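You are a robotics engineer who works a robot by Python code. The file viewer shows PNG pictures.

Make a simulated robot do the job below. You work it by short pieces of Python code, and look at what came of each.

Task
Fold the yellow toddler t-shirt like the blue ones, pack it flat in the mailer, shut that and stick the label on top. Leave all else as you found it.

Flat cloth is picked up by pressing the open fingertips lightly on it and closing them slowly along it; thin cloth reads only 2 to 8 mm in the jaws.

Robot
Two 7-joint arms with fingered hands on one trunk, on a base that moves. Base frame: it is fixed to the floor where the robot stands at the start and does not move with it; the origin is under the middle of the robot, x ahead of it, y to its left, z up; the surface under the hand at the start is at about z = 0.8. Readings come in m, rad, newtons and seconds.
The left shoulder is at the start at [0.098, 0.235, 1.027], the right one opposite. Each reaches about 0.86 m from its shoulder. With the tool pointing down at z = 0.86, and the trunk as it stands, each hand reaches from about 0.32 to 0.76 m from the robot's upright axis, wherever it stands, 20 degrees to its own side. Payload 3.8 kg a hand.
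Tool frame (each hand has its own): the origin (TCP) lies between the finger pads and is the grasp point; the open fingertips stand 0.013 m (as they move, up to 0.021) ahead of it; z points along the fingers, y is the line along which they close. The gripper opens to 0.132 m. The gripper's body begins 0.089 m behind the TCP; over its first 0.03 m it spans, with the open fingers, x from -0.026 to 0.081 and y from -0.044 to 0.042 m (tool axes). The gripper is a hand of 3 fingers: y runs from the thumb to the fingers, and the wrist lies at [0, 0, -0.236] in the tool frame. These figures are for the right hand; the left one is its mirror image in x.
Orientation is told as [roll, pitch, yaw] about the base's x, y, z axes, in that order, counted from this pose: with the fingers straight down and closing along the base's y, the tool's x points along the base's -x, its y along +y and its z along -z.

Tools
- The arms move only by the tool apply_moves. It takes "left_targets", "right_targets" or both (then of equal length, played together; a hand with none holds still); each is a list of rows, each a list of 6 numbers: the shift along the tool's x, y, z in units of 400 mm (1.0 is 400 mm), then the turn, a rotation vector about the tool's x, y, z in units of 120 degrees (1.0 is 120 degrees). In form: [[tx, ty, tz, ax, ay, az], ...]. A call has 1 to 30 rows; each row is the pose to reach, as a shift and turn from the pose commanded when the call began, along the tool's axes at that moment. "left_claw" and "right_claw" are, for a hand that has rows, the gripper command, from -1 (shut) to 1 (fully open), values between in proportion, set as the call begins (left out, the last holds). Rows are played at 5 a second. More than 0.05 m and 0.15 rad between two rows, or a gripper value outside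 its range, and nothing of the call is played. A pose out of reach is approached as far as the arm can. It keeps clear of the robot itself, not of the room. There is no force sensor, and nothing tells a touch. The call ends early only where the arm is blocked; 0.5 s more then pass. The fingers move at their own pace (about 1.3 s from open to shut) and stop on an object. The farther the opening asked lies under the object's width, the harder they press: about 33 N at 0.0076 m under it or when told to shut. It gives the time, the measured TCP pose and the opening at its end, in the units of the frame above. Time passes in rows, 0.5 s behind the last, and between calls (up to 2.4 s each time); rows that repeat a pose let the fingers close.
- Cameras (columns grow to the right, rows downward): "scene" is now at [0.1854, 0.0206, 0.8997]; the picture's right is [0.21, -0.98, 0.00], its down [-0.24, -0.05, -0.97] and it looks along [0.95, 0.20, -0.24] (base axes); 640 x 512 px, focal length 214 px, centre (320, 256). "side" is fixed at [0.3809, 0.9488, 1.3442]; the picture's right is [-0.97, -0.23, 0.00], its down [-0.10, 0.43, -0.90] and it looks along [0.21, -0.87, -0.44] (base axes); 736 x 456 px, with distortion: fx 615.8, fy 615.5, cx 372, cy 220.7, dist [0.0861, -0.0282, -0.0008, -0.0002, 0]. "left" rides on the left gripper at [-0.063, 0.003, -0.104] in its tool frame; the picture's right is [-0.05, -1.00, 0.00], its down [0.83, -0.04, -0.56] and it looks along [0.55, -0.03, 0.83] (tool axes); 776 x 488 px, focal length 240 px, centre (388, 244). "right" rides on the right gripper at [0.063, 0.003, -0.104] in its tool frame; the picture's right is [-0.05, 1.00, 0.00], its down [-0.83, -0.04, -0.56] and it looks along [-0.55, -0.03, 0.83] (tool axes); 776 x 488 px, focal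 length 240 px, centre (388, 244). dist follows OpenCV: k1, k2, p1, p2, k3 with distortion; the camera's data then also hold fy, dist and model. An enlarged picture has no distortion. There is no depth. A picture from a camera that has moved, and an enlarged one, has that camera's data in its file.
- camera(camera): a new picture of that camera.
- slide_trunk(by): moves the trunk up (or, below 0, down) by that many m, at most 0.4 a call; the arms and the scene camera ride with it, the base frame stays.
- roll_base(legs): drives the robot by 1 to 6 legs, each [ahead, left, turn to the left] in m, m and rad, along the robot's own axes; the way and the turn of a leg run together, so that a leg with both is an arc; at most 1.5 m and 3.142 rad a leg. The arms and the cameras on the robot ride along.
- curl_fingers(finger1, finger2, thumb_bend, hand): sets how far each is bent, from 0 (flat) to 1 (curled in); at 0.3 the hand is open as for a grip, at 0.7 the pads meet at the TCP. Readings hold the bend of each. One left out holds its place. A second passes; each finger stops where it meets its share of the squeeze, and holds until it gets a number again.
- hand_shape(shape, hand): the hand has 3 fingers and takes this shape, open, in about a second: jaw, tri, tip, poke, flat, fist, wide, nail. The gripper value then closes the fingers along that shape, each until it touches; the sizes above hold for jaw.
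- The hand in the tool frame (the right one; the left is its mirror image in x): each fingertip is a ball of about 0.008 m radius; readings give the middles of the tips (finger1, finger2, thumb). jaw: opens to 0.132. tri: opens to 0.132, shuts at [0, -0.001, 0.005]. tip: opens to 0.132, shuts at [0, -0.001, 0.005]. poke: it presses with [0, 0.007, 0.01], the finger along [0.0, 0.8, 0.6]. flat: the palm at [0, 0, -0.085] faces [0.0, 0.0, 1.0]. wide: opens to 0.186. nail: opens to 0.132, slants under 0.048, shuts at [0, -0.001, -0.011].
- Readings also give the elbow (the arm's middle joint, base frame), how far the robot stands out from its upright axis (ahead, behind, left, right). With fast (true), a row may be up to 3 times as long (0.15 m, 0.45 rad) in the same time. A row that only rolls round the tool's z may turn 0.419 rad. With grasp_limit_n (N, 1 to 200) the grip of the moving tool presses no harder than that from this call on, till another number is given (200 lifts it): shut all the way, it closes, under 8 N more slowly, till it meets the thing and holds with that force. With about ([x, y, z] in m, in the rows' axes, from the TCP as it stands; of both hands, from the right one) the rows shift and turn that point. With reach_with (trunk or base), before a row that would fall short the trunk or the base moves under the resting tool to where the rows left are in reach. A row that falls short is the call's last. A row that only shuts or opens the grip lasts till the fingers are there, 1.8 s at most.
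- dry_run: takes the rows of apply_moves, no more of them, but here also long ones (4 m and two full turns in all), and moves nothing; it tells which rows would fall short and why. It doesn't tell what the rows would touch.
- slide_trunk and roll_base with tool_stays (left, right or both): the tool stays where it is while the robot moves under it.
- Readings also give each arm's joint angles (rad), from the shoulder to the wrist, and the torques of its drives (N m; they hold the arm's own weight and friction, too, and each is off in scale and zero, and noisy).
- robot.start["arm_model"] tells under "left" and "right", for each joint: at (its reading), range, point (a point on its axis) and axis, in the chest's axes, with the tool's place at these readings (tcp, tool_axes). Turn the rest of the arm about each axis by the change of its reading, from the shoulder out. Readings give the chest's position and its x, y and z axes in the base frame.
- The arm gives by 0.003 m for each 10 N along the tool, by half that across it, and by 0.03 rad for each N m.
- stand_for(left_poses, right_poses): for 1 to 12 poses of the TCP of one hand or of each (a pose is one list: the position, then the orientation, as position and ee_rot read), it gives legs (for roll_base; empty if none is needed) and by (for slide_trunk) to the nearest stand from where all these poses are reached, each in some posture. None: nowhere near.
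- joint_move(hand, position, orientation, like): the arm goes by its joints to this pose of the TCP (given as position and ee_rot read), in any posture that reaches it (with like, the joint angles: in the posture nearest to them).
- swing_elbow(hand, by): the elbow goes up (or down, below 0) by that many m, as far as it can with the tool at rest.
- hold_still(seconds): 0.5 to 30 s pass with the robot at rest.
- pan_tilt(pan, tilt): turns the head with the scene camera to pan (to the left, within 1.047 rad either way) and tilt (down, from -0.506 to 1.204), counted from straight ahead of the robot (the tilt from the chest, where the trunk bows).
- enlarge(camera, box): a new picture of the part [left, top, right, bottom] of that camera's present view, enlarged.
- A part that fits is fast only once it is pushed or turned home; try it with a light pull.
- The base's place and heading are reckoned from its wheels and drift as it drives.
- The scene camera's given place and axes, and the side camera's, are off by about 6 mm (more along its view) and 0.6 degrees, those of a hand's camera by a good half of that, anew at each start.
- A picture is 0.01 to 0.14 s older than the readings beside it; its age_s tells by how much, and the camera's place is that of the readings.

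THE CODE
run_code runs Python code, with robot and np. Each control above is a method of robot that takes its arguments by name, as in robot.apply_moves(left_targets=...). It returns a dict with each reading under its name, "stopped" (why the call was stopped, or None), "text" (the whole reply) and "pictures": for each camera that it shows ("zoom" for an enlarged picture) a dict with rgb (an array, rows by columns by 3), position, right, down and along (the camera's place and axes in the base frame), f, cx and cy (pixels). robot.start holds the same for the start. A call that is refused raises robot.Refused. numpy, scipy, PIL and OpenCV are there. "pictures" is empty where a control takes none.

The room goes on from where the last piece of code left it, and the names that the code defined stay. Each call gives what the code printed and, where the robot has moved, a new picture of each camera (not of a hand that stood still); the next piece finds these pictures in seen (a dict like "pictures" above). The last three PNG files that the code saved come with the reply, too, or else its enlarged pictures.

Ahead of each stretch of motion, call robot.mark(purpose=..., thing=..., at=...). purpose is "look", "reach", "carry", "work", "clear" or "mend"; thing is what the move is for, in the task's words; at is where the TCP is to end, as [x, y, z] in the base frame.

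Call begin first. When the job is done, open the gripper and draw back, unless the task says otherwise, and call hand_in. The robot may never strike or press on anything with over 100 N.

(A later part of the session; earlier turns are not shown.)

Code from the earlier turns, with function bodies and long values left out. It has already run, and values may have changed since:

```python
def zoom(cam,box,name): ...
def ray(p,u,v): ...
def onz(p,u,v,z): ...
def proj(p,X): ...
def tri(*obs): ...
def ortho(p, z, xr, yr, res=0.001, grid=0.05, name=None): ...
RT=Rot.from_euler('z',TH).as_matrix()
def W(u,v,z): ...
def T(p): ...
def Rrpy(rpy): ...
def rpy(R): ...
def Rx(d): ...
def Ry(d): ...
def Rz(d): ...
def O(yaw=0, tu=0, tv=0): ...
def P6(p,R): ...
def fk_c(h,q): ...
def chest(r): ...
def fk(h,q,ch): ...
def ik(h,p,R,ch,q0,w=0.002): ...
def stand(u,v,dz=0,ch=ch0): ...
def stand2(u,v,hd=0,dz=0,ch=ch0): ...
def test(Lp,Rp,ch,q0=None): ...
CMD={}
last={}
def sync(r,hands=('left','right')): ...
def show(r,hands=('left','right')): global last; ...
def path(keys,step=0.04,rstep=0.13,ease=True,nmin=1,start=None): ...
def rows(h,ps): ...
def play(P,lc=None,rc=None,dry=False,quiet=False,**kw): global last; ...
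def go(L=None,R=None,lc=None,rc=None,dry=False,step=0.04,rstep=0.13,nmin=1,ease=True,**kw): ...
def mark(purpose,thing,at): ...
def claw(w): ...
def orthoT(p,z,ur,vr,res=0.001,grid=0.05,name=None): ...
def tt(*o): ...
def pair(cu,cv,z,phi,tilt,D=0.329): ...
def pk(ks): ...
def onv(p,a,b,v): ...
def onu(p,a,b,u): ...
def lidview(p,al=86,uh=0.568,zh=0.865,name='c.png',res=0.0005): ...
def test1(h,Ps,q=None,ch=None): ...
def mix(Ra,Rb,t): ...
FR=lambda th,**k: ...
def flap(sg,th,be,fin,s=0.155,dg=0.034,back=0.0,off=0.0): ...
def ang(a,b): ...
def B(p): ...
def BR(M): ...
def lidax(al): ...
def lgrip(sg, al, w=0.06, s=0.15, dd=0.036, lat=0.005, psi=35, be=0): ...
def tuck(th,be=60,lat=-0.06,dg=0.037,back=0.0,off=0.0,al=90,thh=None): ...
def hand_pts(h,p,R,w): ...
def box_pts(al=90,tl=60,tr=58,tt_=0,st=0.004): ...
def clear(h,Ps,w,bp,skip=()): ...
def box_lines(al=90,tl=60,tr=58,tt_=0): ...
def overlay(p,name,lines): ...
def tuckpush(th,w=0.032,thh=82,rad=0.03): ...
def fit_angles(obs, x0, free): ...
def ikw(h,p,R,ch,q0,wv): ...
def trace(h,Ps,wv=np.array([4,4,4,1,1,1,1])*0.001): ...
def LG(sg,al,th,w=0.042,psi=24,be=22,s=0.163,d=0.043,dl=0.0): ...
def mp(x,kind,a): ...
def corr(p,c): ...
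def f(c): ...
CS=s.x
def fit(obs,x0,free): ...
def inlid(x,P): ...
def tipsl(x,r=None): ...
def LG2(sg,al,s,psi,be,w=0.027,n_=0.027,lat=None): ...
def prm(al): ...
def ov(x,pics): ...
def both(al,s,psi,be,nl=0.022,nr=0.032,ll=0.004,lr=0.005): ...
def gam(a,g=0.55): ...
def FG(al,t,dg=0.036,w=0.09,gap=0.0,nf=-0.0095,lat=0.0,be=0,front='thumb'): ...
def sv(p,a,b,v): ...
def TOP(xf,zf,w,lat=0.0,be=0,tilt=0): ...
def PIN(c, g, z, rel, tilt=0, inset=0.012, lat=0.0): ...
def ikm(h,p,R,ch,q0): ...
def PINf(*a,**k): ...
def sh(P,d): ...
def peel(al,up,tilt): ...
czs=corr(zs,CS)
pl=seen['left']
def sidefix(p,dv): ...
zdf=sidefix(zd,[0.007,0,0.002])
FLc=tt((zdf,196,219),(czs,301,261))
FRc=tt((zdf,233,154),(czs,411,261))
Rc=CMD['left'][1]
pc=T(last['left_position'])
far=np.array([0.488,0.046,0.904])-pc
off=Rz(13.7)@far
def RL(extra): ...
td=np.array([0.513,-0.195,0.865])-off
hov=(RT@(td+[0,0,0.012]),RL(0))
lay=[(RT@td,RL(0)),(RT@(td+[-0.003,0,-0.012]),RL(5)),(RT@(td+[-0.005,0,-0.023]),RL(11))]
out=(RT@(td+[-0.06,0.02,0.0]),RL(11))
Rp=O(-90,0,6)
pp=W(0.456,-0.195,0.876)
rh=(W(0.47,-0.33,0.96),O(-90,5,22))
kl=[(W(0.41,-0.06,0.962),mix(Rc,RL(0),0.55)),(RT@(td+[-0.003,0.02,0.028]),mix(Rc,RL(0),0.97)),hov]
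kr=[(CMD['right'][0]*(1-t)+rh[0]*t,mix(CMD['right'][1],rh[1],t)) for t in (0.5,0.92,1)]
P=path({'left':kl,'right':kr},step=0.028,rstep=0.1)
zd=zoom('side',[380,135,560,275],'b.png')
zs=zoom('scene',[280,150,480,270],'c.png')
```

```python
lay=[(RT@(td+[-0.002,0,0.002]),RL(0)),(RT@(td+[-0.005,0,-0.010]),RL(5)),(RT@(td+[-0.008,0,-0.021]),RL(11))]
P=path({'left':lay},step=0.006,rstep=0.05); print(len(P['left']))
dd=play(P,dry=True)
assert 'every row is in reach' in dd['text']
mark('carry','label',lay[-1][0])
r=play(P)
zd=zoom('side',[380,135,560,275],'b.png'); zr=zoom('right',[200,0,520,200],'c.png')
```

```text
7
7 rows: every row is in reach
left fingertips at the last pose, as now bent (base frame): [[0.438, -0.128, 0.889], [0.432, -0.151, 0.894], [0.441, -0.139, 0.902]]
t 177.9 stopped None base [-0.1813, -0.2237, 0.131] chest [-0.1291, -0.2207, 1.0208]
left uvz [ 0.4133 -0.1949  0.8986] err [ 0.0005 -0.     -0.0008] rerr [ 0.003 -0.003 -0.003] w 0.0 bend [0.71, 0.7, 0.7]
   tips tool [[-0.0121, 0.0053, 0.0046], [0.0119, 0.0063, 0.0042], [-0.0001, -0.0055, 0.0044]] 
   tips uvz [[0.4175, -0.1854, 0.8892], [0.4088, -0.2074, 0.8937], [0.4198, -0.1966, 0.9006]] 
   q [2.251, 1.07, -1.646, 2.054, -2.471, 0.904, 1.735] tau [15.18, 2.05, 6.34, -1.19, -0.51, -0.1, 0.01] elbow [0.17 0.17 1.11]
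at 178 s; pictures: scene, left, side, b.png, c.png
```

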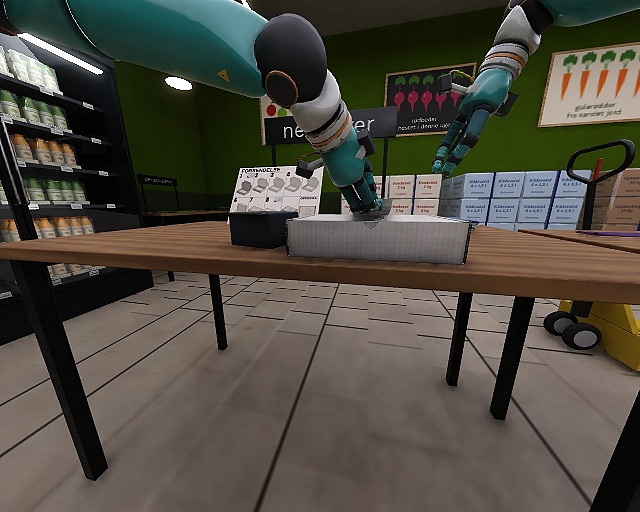

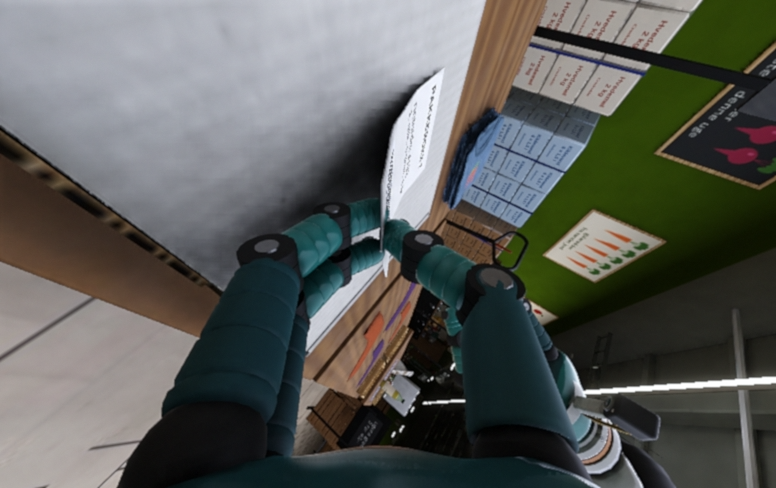

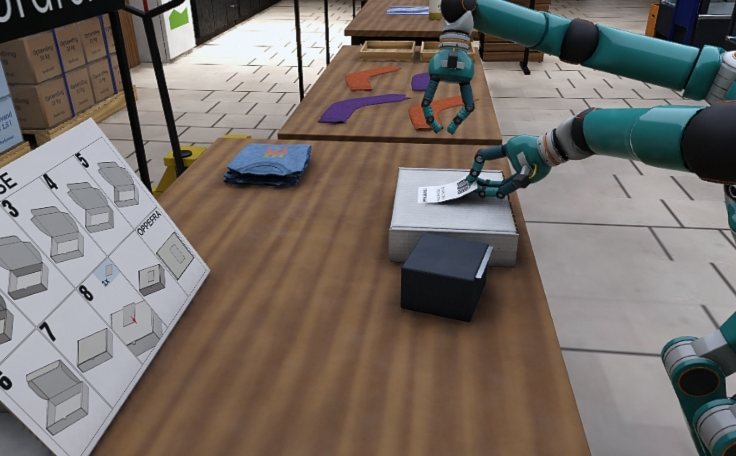

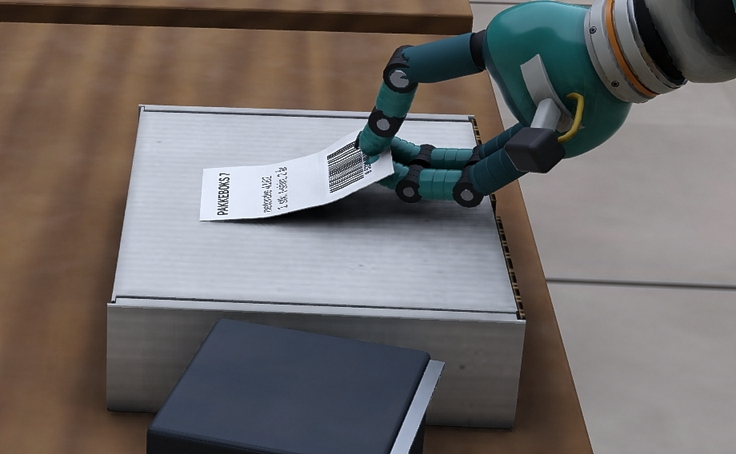

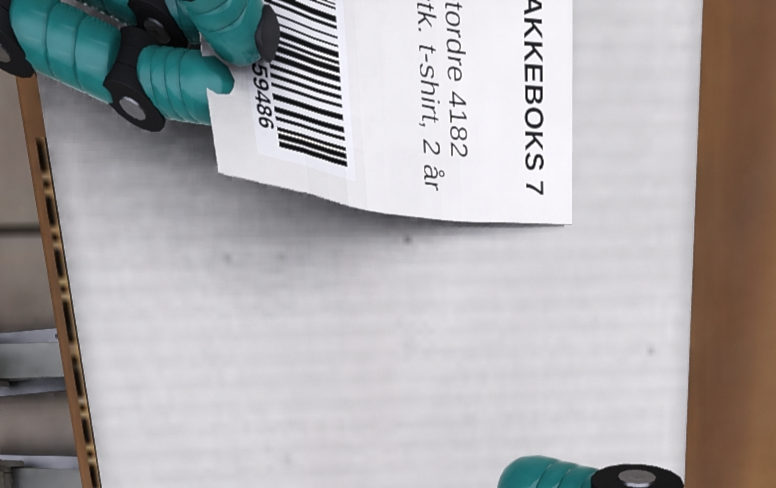

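```python
p0,Rl0=CMD['left']; q0,Rr0=CMD['right']
Rp=O(-90,0,5)
kl=[(p0+W(-0.012,0.002,0.004),Rl0),(p0+W(-0.04,0.008,0.011),Rl0),(W(0.345,-0.11,0.955),Rl0),(W(0.345,0.02,0.99),Rl0)]
kr=[(q0,Rr0),(q0+W(0,0.004,0),Rr0),(W(0.464,-0.27,0.938),mix(Rr0,Rp,0.5)),(W(0.458,-0.195,0.900),Rp)]
P1=path({'left':kl[:2]},step=0.012,ease=False); 
P2=path({'left':kl[2:],'right':kr[2:]},step=0.032,rstep=0.1,start={'left':kl[1],'right':CMD['right']})
P={'left':P1['left']+P2['left'],'right':[CMD['right']]*len(P1['left'])+P2['right']}
for (pa,Ra),(pb_,Rb_) in zip(P['left'],P['right']):
    X,r_,n_=hand_pts('left',pa,Ra,0.012); Y,r2,n2=hand_pts('right',pb_,Rb_,0.012); print('%.3f/%.3f'%((np.linalg.norm(X[:,None]-Y[None],axis=2)-r_[:,None]-r2[None]).min(),(X[:,2]-r_).min()),end=' ')
dd=play(P,dry=True)
assert 'every row is in reach' in dd['text']
mark('clear','label',kl[-1][0])
r=play(P,lc=claw(0.010),rc=claw(0.006))
zd=zoom('side',[380,135,560,275],'b.png')
```

```text
0.129/0.872 0.133/0.875 0.139/0.878 0.144/0.880 0.145/0.890 0.149/0.904 0.150/0.917 0.143/0.928 0.140/0.937 0.140/0.945 0.143/0.952 0.147/0.958 0.150/0.959 13 rows: every row is in reach
left fingertips at the last pose, as now bent (base frame): [[0.341, 0.076, 0.98], [0.336, 0.053, 0.985], [0.345, 0.065, 0.993]]
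right fingertips at the last pose, as now bent (base frame): [[0.493, -0.116, 0.896], [0.496, -0.14, 0.894], [0.466, -0.132, 0.896]]
t 181.1 stopped None base [-0.1813, -0.2237, 0.131] chest [-0.1291, -0.2206, 1.0209]
left uvz [0.3442 0.0209 0.9891] err [-0.0008  0.0009 -0.0009] rerr [ 0.003 -0.003 -0.004] w 0.0107 bend [0.67, 0.67, 0.67]
   tips tool [[-0.0121, 0.0126, 0.0049], [0.012, 0.0132, 0.0052], [0.0005, -0.0141, 0.0041]] 
   tips uvz [[0.3444, 0.0304, 0.9736], [0.3364, 0.0081, 0.9781], [0.3553, 0.0185, 0.9984]] 
   q [2.389, 1.887, -1.623, 2.323, -1.848, 0.688, 0.995] tau [7.58, -2.79, 5.73, -1.95, -0.39, -0.43, 0.04] elbow [-0.03  0.33  1.12]
right uvz [ 0.4589 -0.1951  0.8978] err [ 0.0009 -0.0001 -0.0022] rerr [0.004 0.004 0.005] w 0.0057 bend [0.68, 0.68, 0.68]
   tips tool [[0.0122, 0.0109, 0.0051], [-0.0123, 0.0105, 0.0048], [0.0008, -0.0117, 0.004]] 
   tips uvz [[0.4697, -0.1824, 0.8938], [0.4694, -0.2068, 0.8919], [0.4471, -0.194, 0.8939]] 
   q [2.297, 0.323, -1.258, 0.401, 1.66, -1.691, 0.583] tau [17.81, 6.58, 2.17, 1.49, -0.13, 0.24, -0.03] elbow [ 0.19 -0.35  1.08]
at 181 s; pictures: scene, right, left, side, b.png
```

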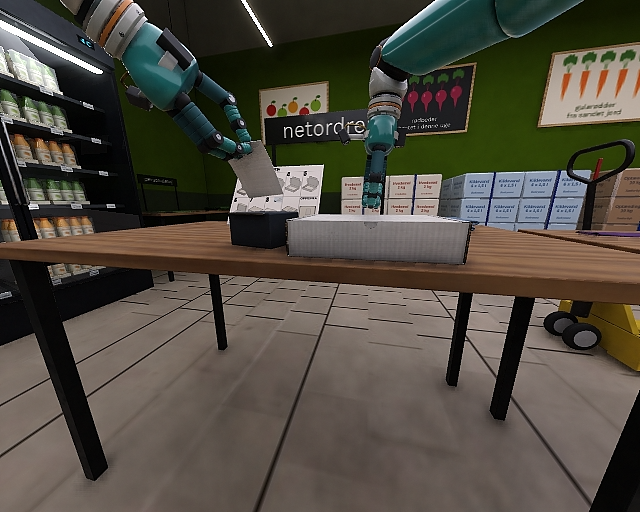

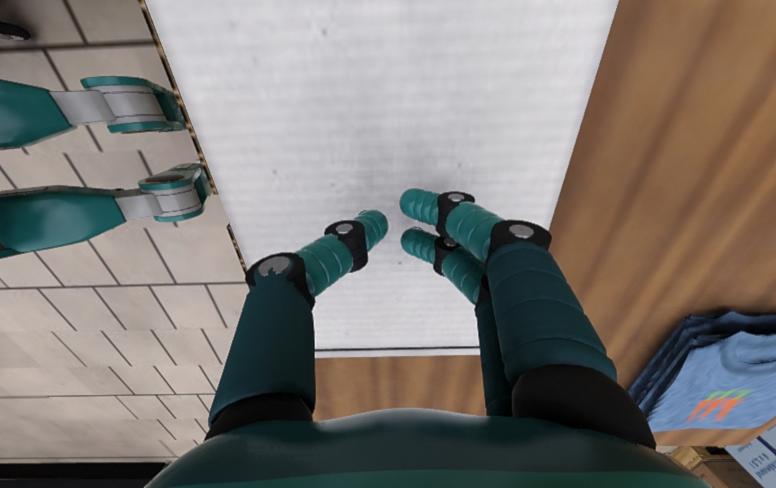

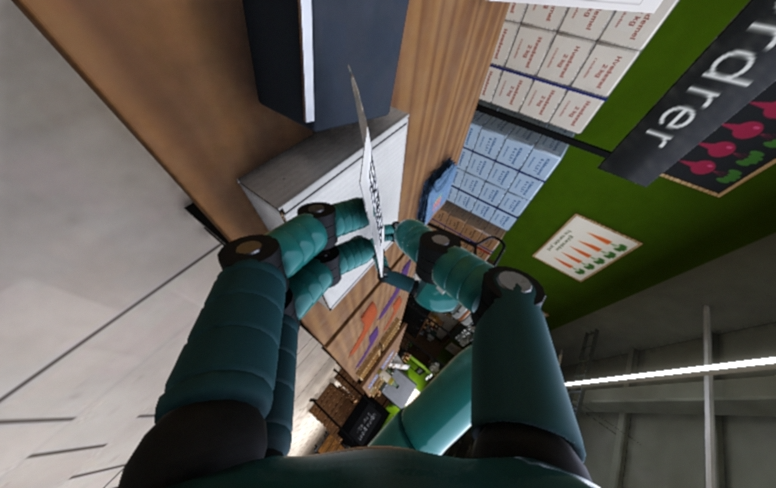

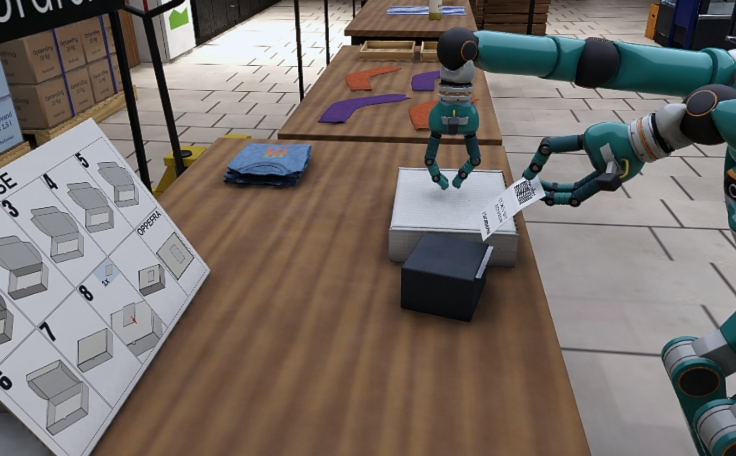

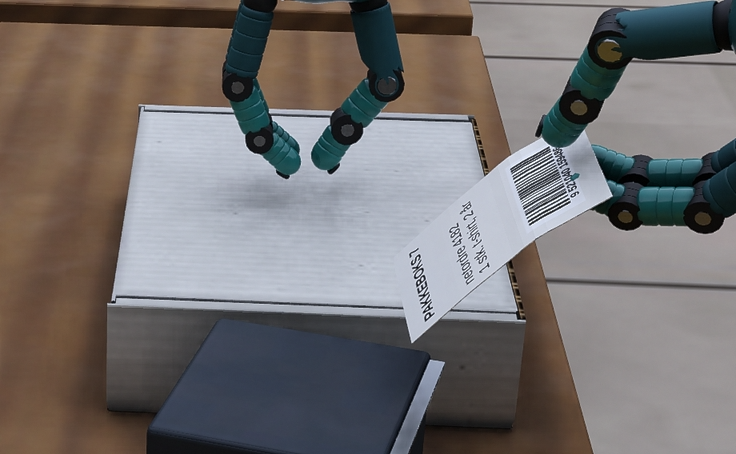

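```python
mark('mend','label',CMD['left'][0])
r=play({'left':[CMD['left']]},lc=-1,grasp_limit_n=8)
zd=zoom('side',[440,140,600,270],'b.png'); zs=zoom('scene',[200,115,320,215],'c.png')
```

```text
t 182.4 stopped None base [-0.1813, -0.2237, 0.131] chest [-0.1291, -0.2206, 1.0209]
left uvz [0.3442 0.0205 0.9891] err [-0.0008  0.0005 -0.0009] rerr [ 0.003 -0.003 -0.004] w 0.002 bend [0.68, 0.71, 0.71]
   tips tool [[-0.012, 0.0112, 0.0053], [0.0115, 0.0058, 0.0051], [0.0, -0.0062, 0.0037]] 
   tips uvz [[0.3455, 0.0297, 0.9746], [0.3408, 0.008, 0.9841], [0.3505, 0.0189, 0.9921]] 
   q [2.389, 1.885, -1.623, 2.325, -1.85, 0.688, 0.997] tau [7.47, -2.25, 5.63, -1.88, -0.32, -0.55, 0.02] elbow [-0.03  0.33  1.12]
at 182 s; pictures: scene, left, side, b.png, c.png
```

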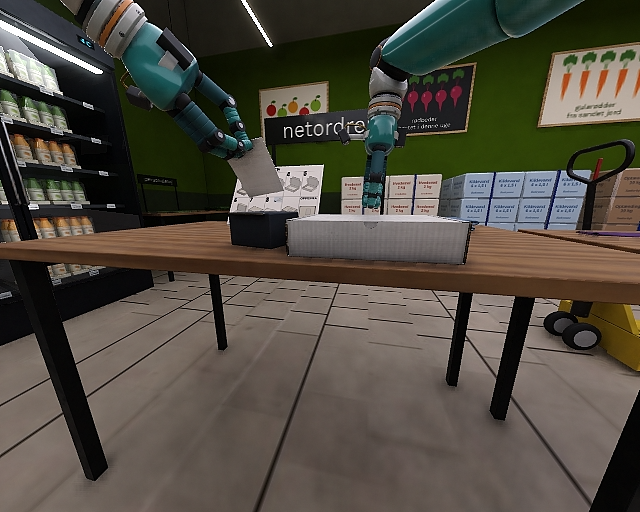

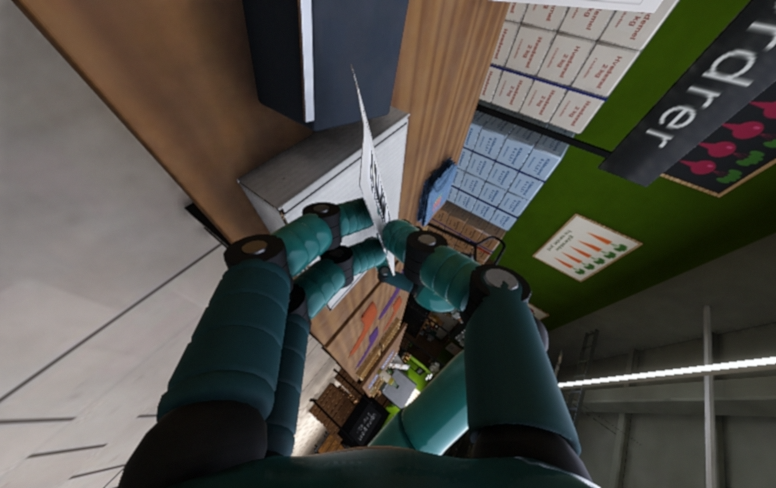

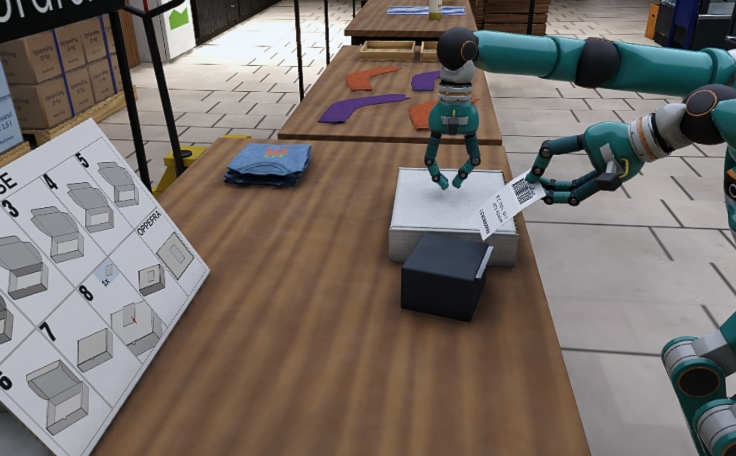

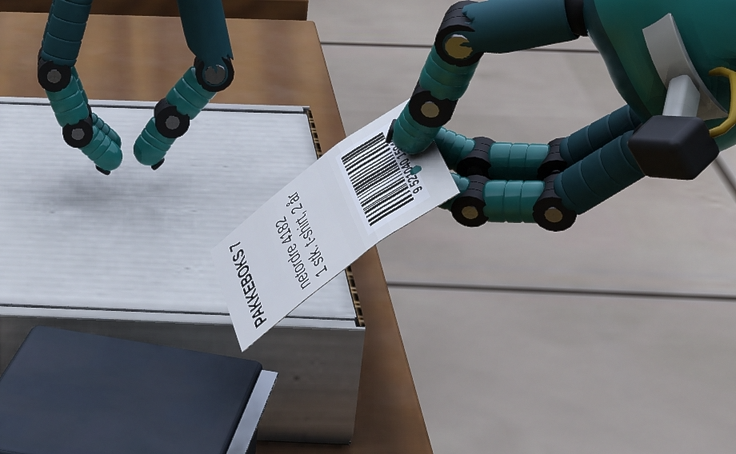

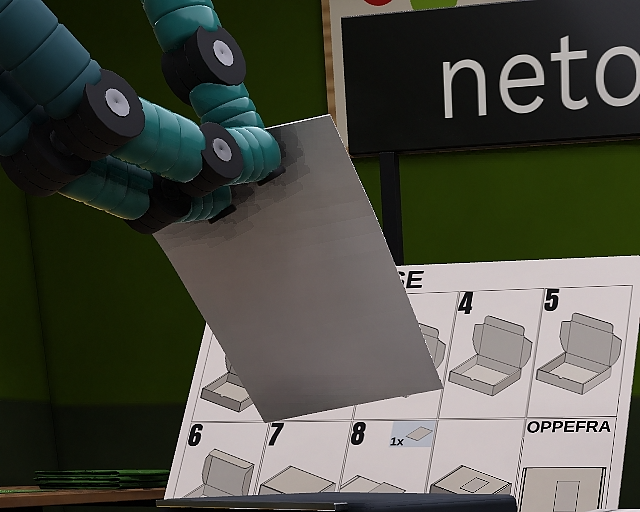

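```python
czs=corr(zs,CS); zdf=sidefix(zd,[0.007,0,0.002])
C={'FL':tt((zdf,243,351),(czs,266,422)),'FR':tt((zdf,212,252),(czs,443,387)),'NL':tt((zdf,460,192),(czs,153,235)),'NR':tt((zdf,410,100),(czs,331,114))}
print(C); C={k:v[0] for k,v in C.items()}
print('FL by left cam',tt((czs,266,422),(seen['left'],352,67)))
latv=(C['FL']-C['FR'])+(C['NL']-C['NR']); latv/=np.linalg.norm(latv)
ch_=(C['FL']+C['FR']-C['NL']-C['NR'])/2; print('lat',latv.round(3),'chord',ch_.round(4),np.linalg.norm(ch_).round(4),'dot',(latv@ch_).round(4))
xl=ch_-latv*(latv@ch_); xl/=np.linalg.norm(xl); ML=np.stack([xl,latv,np.cross(xl,latv)],1)
pc=T(last['left_position']); Rc=CMD['left'][1]
def RL(pitch): return RT@Ry(pitch)@ML.T@RT.T@Rc     # chord pitched down by 'pitch', label square to the mailer
def offs(pitch,k): return Ry(pitch)@ML.T@(k-pc)
for pt in (32,38,44):
    R_=RT.T@RL(pt); print(pt,'far',offs(pt,(C['FL']+C['FR'])/2).round(4),'near',offs(pt,(C['NL']+C['NR'])/2).round(4),'tool z',R_[:,2].round(2),'y',R_[:,1].round(2),'low',(hand_pts('left',np.zeros(3),RL(pt),0.004)[0][:,2]-hand_pts('left',np.zeros(3),RL(pt),0.004)[1]).min().round(4))
```

```text
{'FL': (array([0.4153, 0.0544, 0.9047]), [0.0016, 0.0016]), 'FR': (array([ 0.4259, -0.017 ,  0.9176]), [0.0017, 0.0017]), 'NL': (array([0.328 , 0.0365, 0.9655]), [0.0077, 0.0077]), 'NR': (array([ 0.3458, -0.0135,  0.995 ]), [0.0, 0.0])}
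FL by left cam (array([0.4134, 0.0521, 0.9062]), [0.0004, 0.0004])
lat [-0.216  0.922 -0.322] chord [ 0.0837  0.0072 -0.0691] 0.1088 dot 0.0108
32 far [ 0.0842  0.007  -0.0692] near [-0.0076 -0.0039 -0.0118] tool z [ 0.72 -0.34 -0.6 ] y [-0.47  0.4  -0.79] low -0.025
38 far [ 0.0765  0.007  -0.0776] near [-0.0088 -0.0039 -0.0109] tool z [ 0.66 -0.34 -0.67] y [-0.55  0.4  -0.74] low -0.022
44 far [ 0.068   0.007  -0.0852] near [-0.0099 -0.0039 -0.01  ] tool z [ 0.58 -0.34 -0.74] y [-0.62  0.4  -0.67] low -0.0189
at 182 s; pictures: none, as the robot has not moved
```

```python
latv=C['FL']-C['FR']; latv/=np.linalg.norm(latv); ch_=C['FR']-C['NR']; C['NL']=C['FL']-ch_
print('NL check',proj(zdf,RT@C['NL'])[0].round(0))
xl=ch_-latv*(latv@ch_); xl/=np.linalg.norm(xl); ML=np.stack([xl,latv,np.cross(xl,latv)],1)
Fm=(C['FL']+C['FR'])/2; Nm=(C['NL']+C['NR'])/2
for pt in (32,38,44,48):
    R_=RT.T@RL(pt); X,r_,n_=hand_pts('left',np.zeros(3),RL(pt),0.006)
    print(pt,'far',offs(pt,Fm).round(4),'near',offs(pt,Nm).round(4),'tool z',R_[:,2].round(2),'y',R_[:,1].round(2),'low',(X[:,2]-r_).min().round(4))
td=np.array([0.512,-0.195,0.866])-offs(34,Fm); print('td',td.round(4))
fin=np.array([0.413,td[1],0.898])
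hov=(RT@(td+[0,0,0.012]),RL(34))
lay=[(RT@td,RL(34)),(RT@((td+fin)/2),RL(39)),(RT@fin,RL(44))]
def pinpose(R,tip,w=0.004):
    tp=np.array([[0.012,w/2+0.008,0.005],[-0.012,w/2+0.008,0.005],[0,-w/2-0.009,0.004]])@R.T; k=tp[:,2].argmin()
    return W(*tip)-tp[k],R,k,[T(t-tp[k]).round(3).tolist() for t in tp]
for o in ((-90,10,30),(-70,12,30),(-55,12,25),(-70,15,20)):
    p_,R_,k,tp=pinpose(O(*o),(0.494,-0.195,0.8715))
    X,r_,n_=hand_pts('left',*lay[-1],0.006); Y,r2,n2=hand_pts('right',p_,R_,0.004); D=np.linalg.norm(X[:,None]-Y[None],axis=2)-r_[:,None]-r2[None]; i,j=np.unravel_index(D.argmin(),D.shape)
    wr=p_-0.236*R_[:,2]; print(o,k,tp,'clear %.3f'%D.min(),n_[i],n2[j],'wrist dist %.3f'%np.linalg.norm(T(wr)-[-0.11,-0.435,1.021]))
print('now',np.linalg.norm(T(CMD['right'][0]-0.236*CMD['right'][1][:,2])-[-0.11,-0.435,1.021]))
```

```text
NL check [[455. 194.]]
32 far [ 0.0912  0.0009 -0.06  ] near [-0.0033  0.0023 -0.0009] tool z [ 0.8  -0.39 -0.46] y [-0.39  0.24 -0.89] low -0.0319
38 far [ 0.0845  0.0009 -0.0692] near [-0.0033  0.0023 -0.0006] tool z [ 0.75 -0.39 -0.54] y [-0.48  0.24 -0.84] low -0.0267
44 far [ 0.0768  0.0009 -0.0776] near [-0.0034  0.0023 -0.0002] tool z [ 0.69 -0.39 -0.61] y [-0.56  0.24 -0.79] low -0.0248
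48 far [ 0.0712  0.0009 -0.0828] near [-0.0034  0.0023  0.    ] tool z [ 0.64 -0.39 -0.66] y [-0.62  0.24 -0.75] low -0.0234
td [ 0.4229 -0.1959  0.9291]
(-90, 10, 30) 1 [[-0.002, 0.021, 0.012], [0.0, 0.0, 0.0], [-0.022, 0.01, 0.003]] clear -0.006 th0 th2 wrist dist 0.575
(-70, 12, 30) 2 [[0.014, 0.016, 0.011], [0.024, -0.003, 0.002], [0.0, 0.0, 0.0]] clear 0.024 thtip th2 wrist dist 0.587
(-55, 12, 25) 2 [[0.008, 0.02, 0.01], [0.024, 0.002, 0.005], [0.0, 0.0, 0.0]] clear 0.013 th2 cam wrist dist 0.589
(-70, 15, 20) 2 [[0.014, 0.018, 0.009], [0.024, -0.004, 0.004], [0.0, 0.0, 0.0]] clear 0.018 thtip th2 wrist dist 0.583
now 0.6195105534727634
at 182 s; pictures: none, as the robot has not moved
```

```python
Rpin=O(-75,12,30); ppin,_,k,tp=pinpose(Rpin,(0.481,-0.196,0.8715)); print(k,tp)
if k!=2: ppin=ppin-W(*tp[2])*np.array([1,1,0])
print('pin TCP',T(ppin).round(4))
rh=(ppin+W(0.012,-0.075,0.045),Rpin)
p0,Rl0=CMD['left']; q0,Rr0=CMD['right']
kl=[(W(0.37,-0.05,0.985),mix(Rl0,RL(34),0.4)),(RT@(td+[-0.008,0.03,0.032]),mix(Rl0,RL(34),0.95)),(RT@(td+[0,0,0.014]),RL(34))]
kr=[(q0*0.3+rh[0]*0.7+[0,0,0.008],mix(Rr0,Rpin,0.7)),rh,rh]
P=path({'left':kl,'right':kr},step=0.028,rstep=0.11)
Lloc=np.array([Rc.T@(RT@(c+(d_-c)*t-pc)) for c,d_ in ((C['FL'],C['FR']),(C['NR'],C['FR'])) for t in np.linspace(0,1,6)])
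def gap(pa,Ra,pb_,Rb_):
    X,r_,n_=hand_pts('left',pa,Ra,0.006); Y,r2,n2=hand_pts('right',pb_,Rb_,0.004); Z=pa+Lloc@Ra.T
    return '%.3f/%.3f/%.3f'%((np.linalg.norm(X[:,None]-Y[None],axis=2)-r_[:,None]-r2[None]).min(),(np.linalg.norm(Z[:,None]-Y[None],axis=2)-r2[None]).min(),Z[:,2].min())
print([gap(*a_,*b_) for a_,b_ in zip(P['left'],P['right'])], gap(*lay[-1],ppin,Rpin))
dd=play({'left':P['left']+lay+[lay[-1]],'right':P['right']+[rh,rh,(ppin+[0,0,0.02],Rpin),(ppin,Rpin)]},dry=True)
assert 'every row is in reach' in dd['text']
mark('mend','label',kl[-1][0])
r=play(P,rc=claw(0.004))
zd=zoom('side',[380,135,560,275],'b.png'); zs=zoom('scene',[300,150,460,260],'c.png')
```

```text
2 [[0.015, 0.015, 0.011], [0.024, -0.005, 0.001], [0.0, 0.0, 0.0]]
pin TCP [ 0.4904 -0.1955  0.8785]
['0.157/0.135/0.907', '0.164/0.145/0.908', '0.167/0.151/0.908', '0.165/0.148/0.909', '0.153/0.132/0.909', '0.138/0.114/0.907', '0.122/0.095/0.905', '0.106/0.075/0.902', '0.089/0.055/0.897', '0.073/0.039/0.886', '0.068/0.037/0.880'] 0.013/0.014/0.820
15 rows: every row is in reach
left fingertips at the last pose, as now bent (base frame): [[0.436, -0.127, 0.886], [0.431, -0.15, 0.892], [0.442, -0.141, 0.902]]
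right fingertips at the last pose, as now bent (base frame): [[0.517, -0.111, 0.883], [0.529, -0.13, 0.873], [0.503, -0.129, 0.871]]
t 185.1 stopped None base [-0.1813, -0.2237, 0.131] chest [-0.1291, -0.2206, 1.0207]
left uvz [ 0.4224 -0.1982  0.9434] err [-0.0005 -0.0022  0.0003] rerr [-0.002 -0.001  0.002] w 0.0004 bend [0.69, 0.71, 0.71]
   tips tool [[-0.0126, 0.01, 0.0042], [0.0115, 0.0054, 0.0047], [0.0, -0.0062, 0.0037]] 
   tips uvz [[0.4273, -0.1862, 0.9329], [0.4186, -0.2089, 0.9361], [0.4279, -0.2011, 0.947]] 
   q [2.321, 1.086, -1.641, 2.054, -2.475, 0.92, 1.478] tau [14.88, 1.91, 6.34, -1.07, -0.59, -0.09, -0.01] elbow [0.16 0.18 1.12]
right uvz [ 0.5035 -0.2701  0.9223] err [ 0.0011  0.0004 -0.0012] rerr [-0.     0.006 -0.002] w 0.0042 bend [0.69, 0.69, 0.69]
   tips tool [[0.012, 0.0087, 0.0047], [-0.0121, 0.0102, 0.0049], [0.0, -0.0113, 0.004]] 
   tips uvz [[0.5081, -0.2558, 0.9262], [0.518, -0.2755, 0.9163], [0.4938, -0.2706, 0.9153]] 
   q [2.079, 0.796, -1.066, 0.901, 1.813, -1.37, 0.246] tau [17.58, 5.26, 4.73, 1.81, 0.08, 0.49, -0.07] elbow [ 0.2  -0.52  1.06]
at 185 s; pictures: scene, right, left, side, b.png, c.png
```

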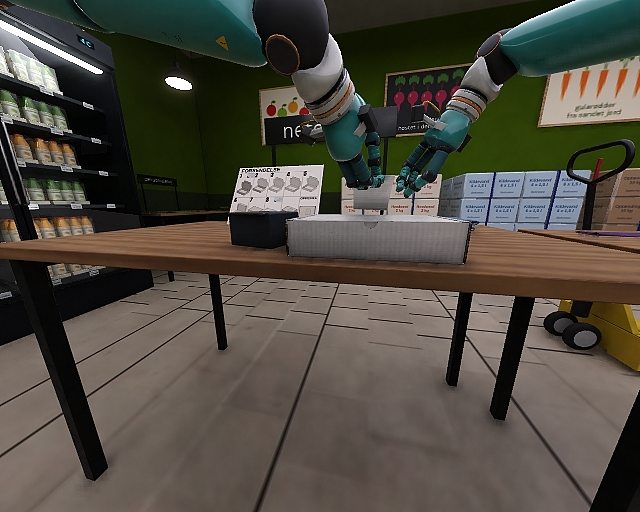

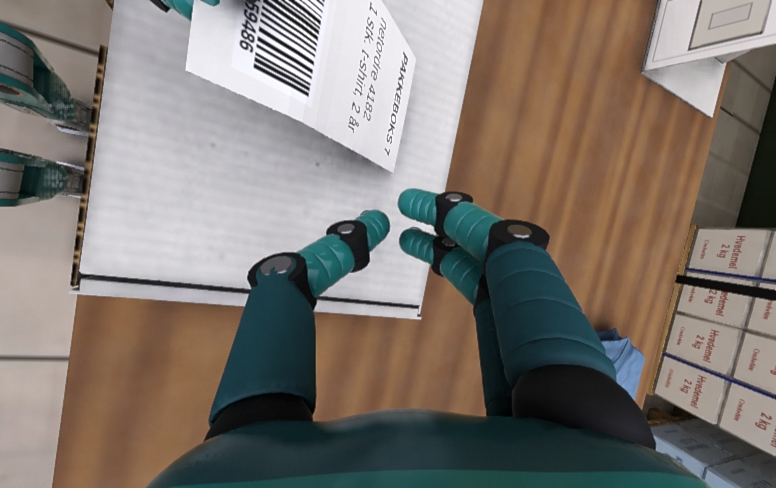

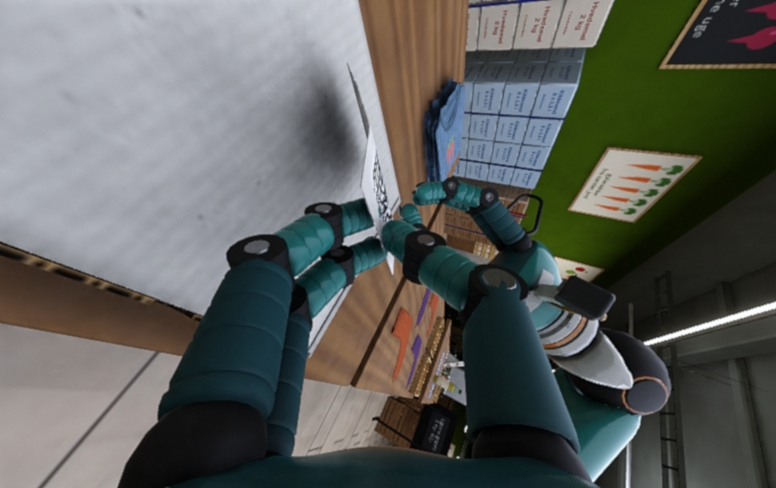

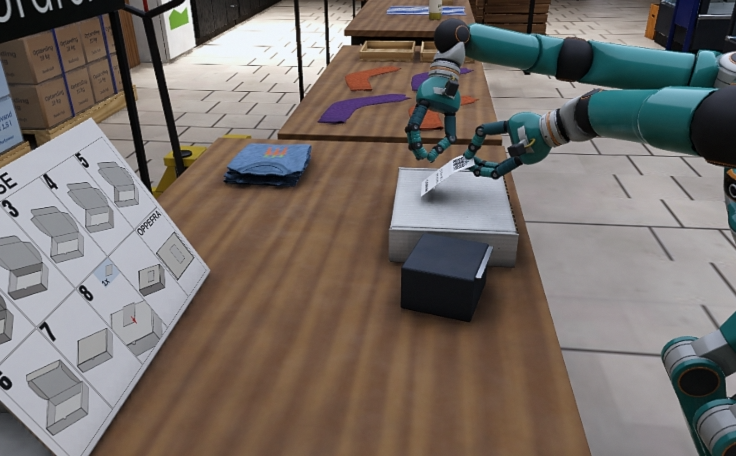

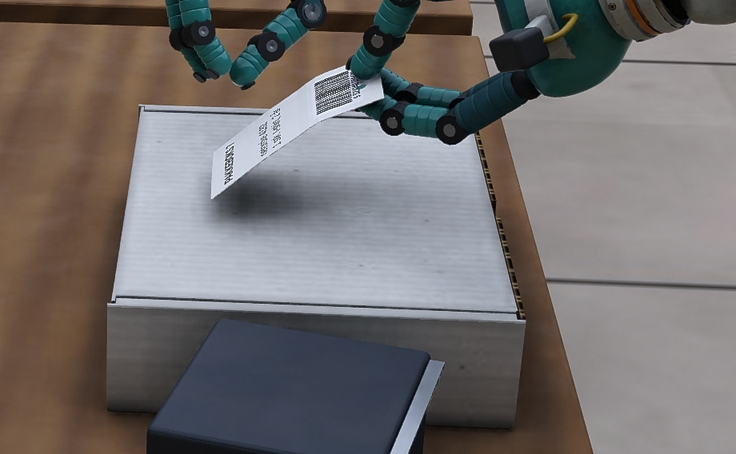

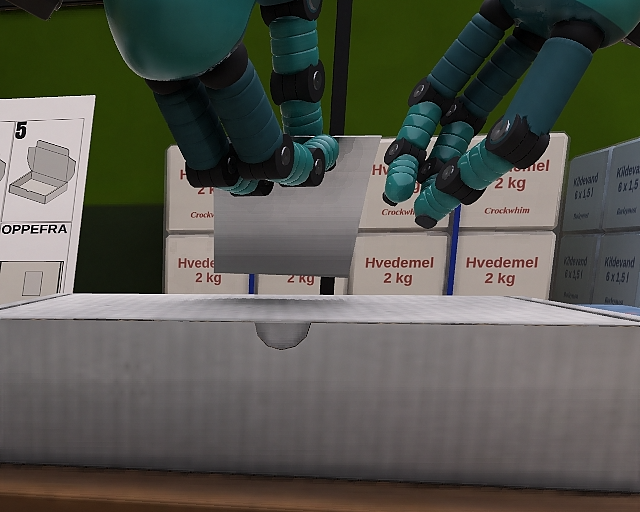

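```python
fin=np.array([0.411,td[1]+0.001,0.898])
lay=[(RT@(td+[0,0.001,0]),RL(34)),(RT@((td+fin)/2),RL(39)),(RT@fin,RL(44))]
PLy=path({'left':lay},step=0.0075,rstep=0.05)['left']; n=len(PLy)
up=(ppin+W(0.004,-0.012,0.026),Rpin)
PRa=path({'right':[up]},step=0.02,nmin=n)['right']
PRb=[(ppin+W(0.001,-0.003,0.014),Rpin),(ppin+[0,0,0.006],Rpin),(ppin+[0,0,0.002],Rpin),(ppin,Rpin),(ppin,Rpin)]
P={'left':PLy+[PLy[-1]]*len(PRb),'right':PRa+PRb}
print([gap(*a_,*b_) for a_,b_ in zip(P['left'],P['right'])])
dd=play(P,dry=True)
assert 'every row is in reach' in dd['text']
mark('work','label',ppin)
r=play(P)
zd=zoom('side',[380,135,560,275],'b.png')
```

```text
['0.065/0.033/0.876', '0.061/0.027/0.869', '0.056/0.025/0.861', '0.049/0.027/0.851', '0.042/0.028/0.843', '0.036/0.031/0.833', '0.031/0.035/0.824', '0.029/0.037/0.820', '0.019/0.026/0.820', '0.015/0.019/0.820', '0.015/0.016/0.820', '0.015/0.015/0.820', '0.015/0.015/0.820']
13 rows: every row is in reach
left fingertips at the last pose, as now bent (base frame): [[0.435, -0.127, 0.887], [0.429, -0.15, 0.891], [0.439, -0.14, 0.902]]
right fingertips at the last pose, as now bent (base frame): [[0.517, -0.111, 0.882], [0.528, -0.13, 0.872], [0.504, -0.128, 0.871]]
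t 188.2 stopped None base [-0.1813, -0.2237, 0.131] chest [-0.1294, -0.22, 1.0206]
left uvz [ 0.4111 -0.1948  0.8987] err [0.0001 0.0001 0.0007] rerr [ 0.002 -0.005  0.003] w 0.0 bend [0.69, 0.71, 0.7]
   tips tool [[-0.0126, 0.01, 0.0042], [0.0121, 0.0052, 0.0048], [0.0, -0.0062, 0.0037]] 
   tips uvz [[0.4141, -0.1828, 0.8876], [0.406, -0.2062, 0.8923], [0.4171, -0.1977, 0.9014]] 
   q [2.309, 1.072, -1.681, 2.016, -2.311, 0.853, 1.433] tau [15.7, 1.45, 6.48, -0.97, -0.45, -0.25, 0.01] elbow [0.17 0.18 1.12]
right uvz [ 0.4904 -0.1956  0.883 ] err [ 0.     -0.      0.0045] rerr [0.006 0.002 0.003] w 0.0043 bend [0.69, 0.69, 0.69]
   tips tool [[0.012, 0.0087, 0.0047], [-0.0121, 0.0102, 0.0049], [-0.0007, -0.0092, 0.0038]] 
   tips uvz [[0.495, -0.1812, 0.887], [0.5049, -0.2009, 0.8771], [0.4829, -0.1963, 0.8765]] 
   q [2.047, 0.688, -1.11, 0.969, 1.758, -1.244, 0.375] tau [13.2, 4.07, 2.43, 1.21, -0.79, 0.1, -0.15] elbow [ 0.21 -0.49  1.04]
at 188 s; pictures: scene, right, left, side, b.png
```

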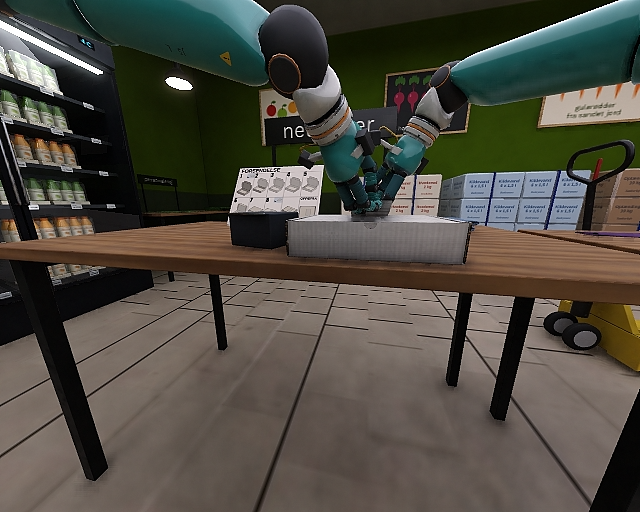

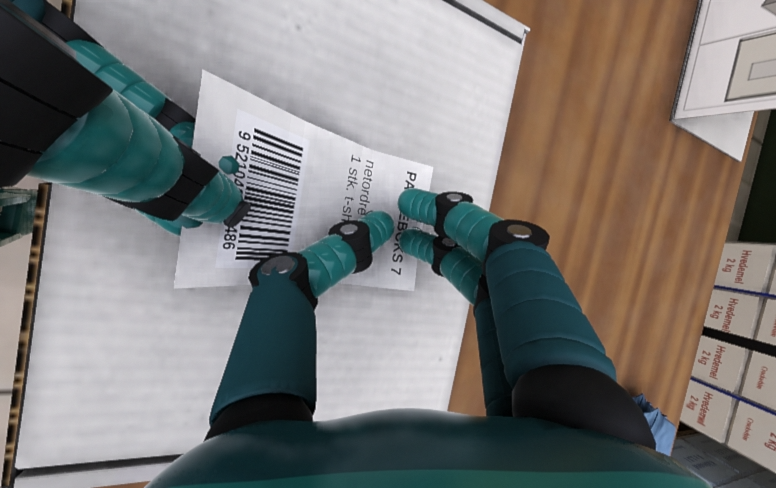

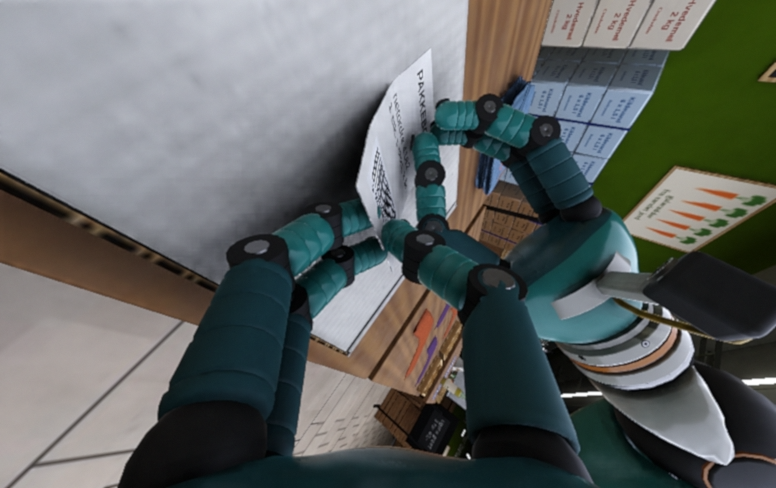

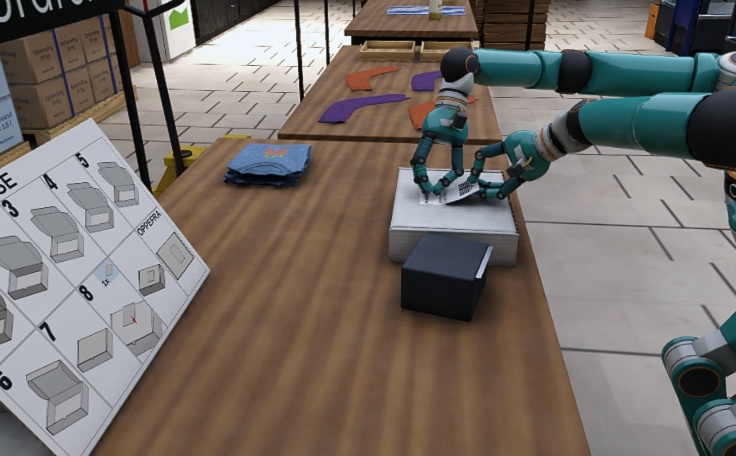

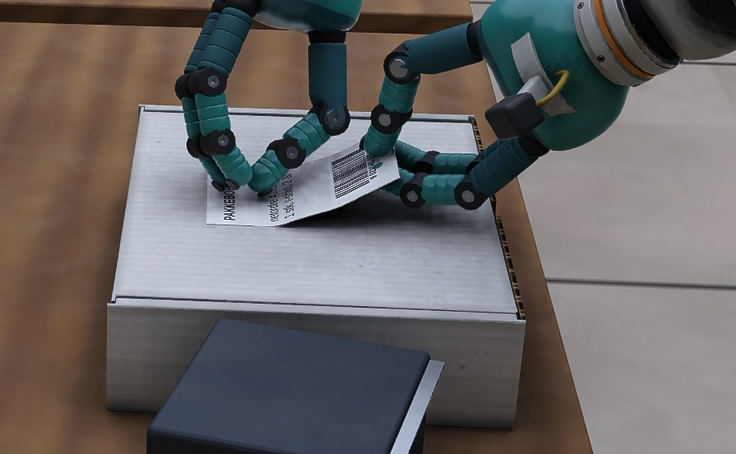

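```python
p0,Rl0=CMD['left']
P={'left':[(p0+W(-b_,b_*0.15,z_),Rl0) for b_,z_ in ((0.002,0.001),(0.006,0.002),(0.012,0.002),(0.020,0.003),(0.030,0.004),(0.042,0.006),(0.052,0.009))]}
mark('clear','label',P['left'][-1][0])
r=play(P,lc=claw(0.009)); show(r,('right',))
zd=zoom('side',[380,135,560,275],'b.png')
```

```text
t 190.2 stopped None base [-0.1813, -0.2237, 0.131] chest [-0.1299, -0.2201, 1.0211]
left uvz [ 0.3565 -0.1862  0.9078] err [-0.0025  0.0009  0.0008] rerr [ 0.002 -0.005  0.003] w 0.0104 bend [0.67, 0.67, 0.67]
   tips tool [[-0.0126, 0.0119, 0.0047], [0.0121, 0.013, 0.0045], [-0.0001, -0.0138, 0.0045]] 
   tips uvz [[0.3588, -0.1739, 0.8949], [0.3469, -0.1956, 0.8954], [0.3674, -0.1912, 0.916]] 
   q [2.32, 1.136, -1.646, 2.218, -2.344, 0.974, 1.527] tau [14.15, 0.74, 5.77, -1.6, -0.48, -0.13, -0.01] elbow [0.16 0.19 1.12]
t 190.2 stopped None base [-0.1813, -0.2237, 0.131] chest [-0.1299, -0.2201, 1.0211]
right uvz [ 0.49   -0.1932  0.8844] err [-0.0004  0.0023  0.0059] rerr [0.01  0.003 0.001] w 0.0047 bend [0.69, 0.69, 0.68]
   tips tool [[0.012, 0.0087, 0.0047], [-0.0121, 0.0102, 0.0049], [0.0005, -0.012, 0.0039]] 
   tips uvz [[0.4946, -0.1789, 0.8884], [0.5045, -0.1985, 0.8784], [0.4795, -0.1935, 0.8774]] 
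   q [2.047, 0.686, -1.108, 0.969, 1.759, -1.246, 0.375] tau [12.12, 5.55, 1.53, 0.64, -1.33, 0.18, -0.17] elbow [ 0.21 -0.49  1.04]
at 190 s; pictures: scene, left, side, b.png
```

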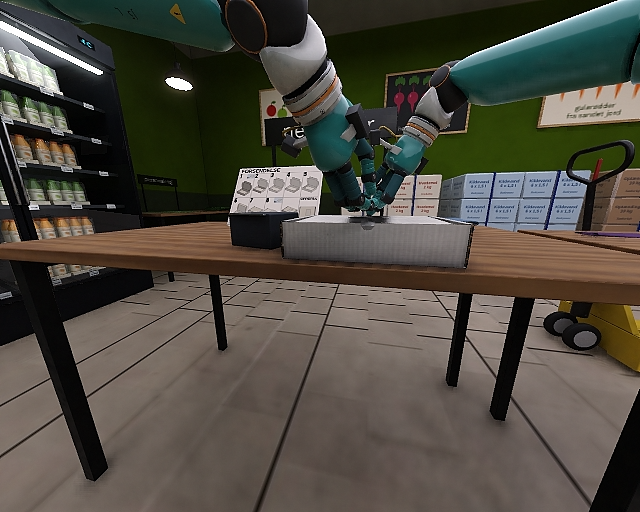

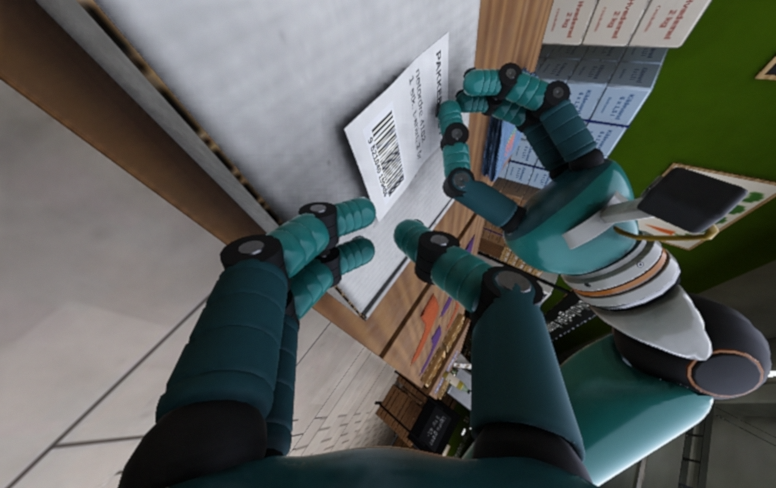

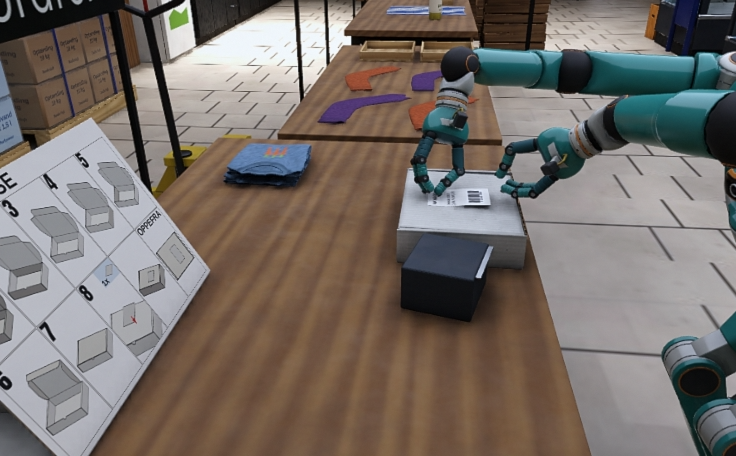

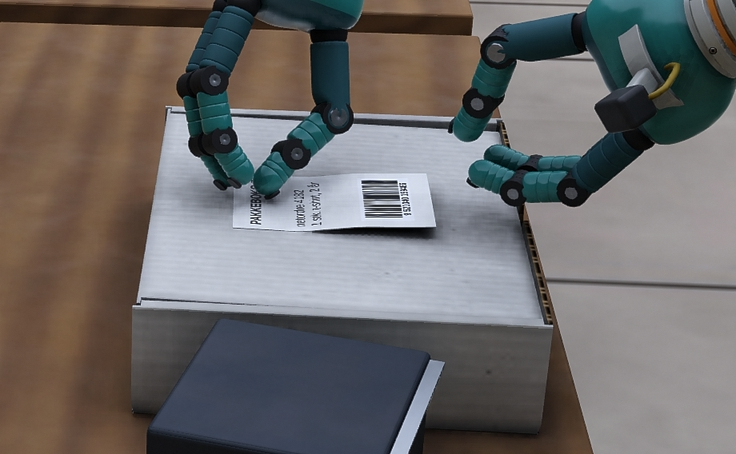

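```python
zdf=sidefix(zd,[0.009,-0.003,0.002]); pl=seen['left']
print('label side',[T(onz(zdf,a_,b_,z_))[:2].round(4).tolist() for a_,b_,z_ in((233,229,0.866),(436,227,0.872),(428,174,0.872))])
print('label left',[T(onz(pl,a_,b_,z_))[:2].round(4).tolist() for a_,b_,z_ in((448,33,0.866),(344,129,0.872),(380,220,0.872))], tt((zdf,436,227),(pl,344,129)))
print('box side',[T(onz(zdf,a_,b_,0.863))[:2].round(4).tolist() for a_,b_ in((132,307),(552,326),(166,106),(503,121))])
```

```text
label side [[0.4987, -0.1393], [0.3857, -0.1404], [0.3852, -0.2156]]
label left [[0.4906, -0.1531], [0.3798, -0.1509], [0.3815, -0.2237]] (array([ 0.3843, -0.1551,  0.8655]), [0.0002, 0.0002])
box side [[0.5495, -0.0429], [0.3327, -0.0433], [0.5461, -0.3331], [0.3294, -0.3286]]
at 190 s; pictures: none, as the robot has not moved
```

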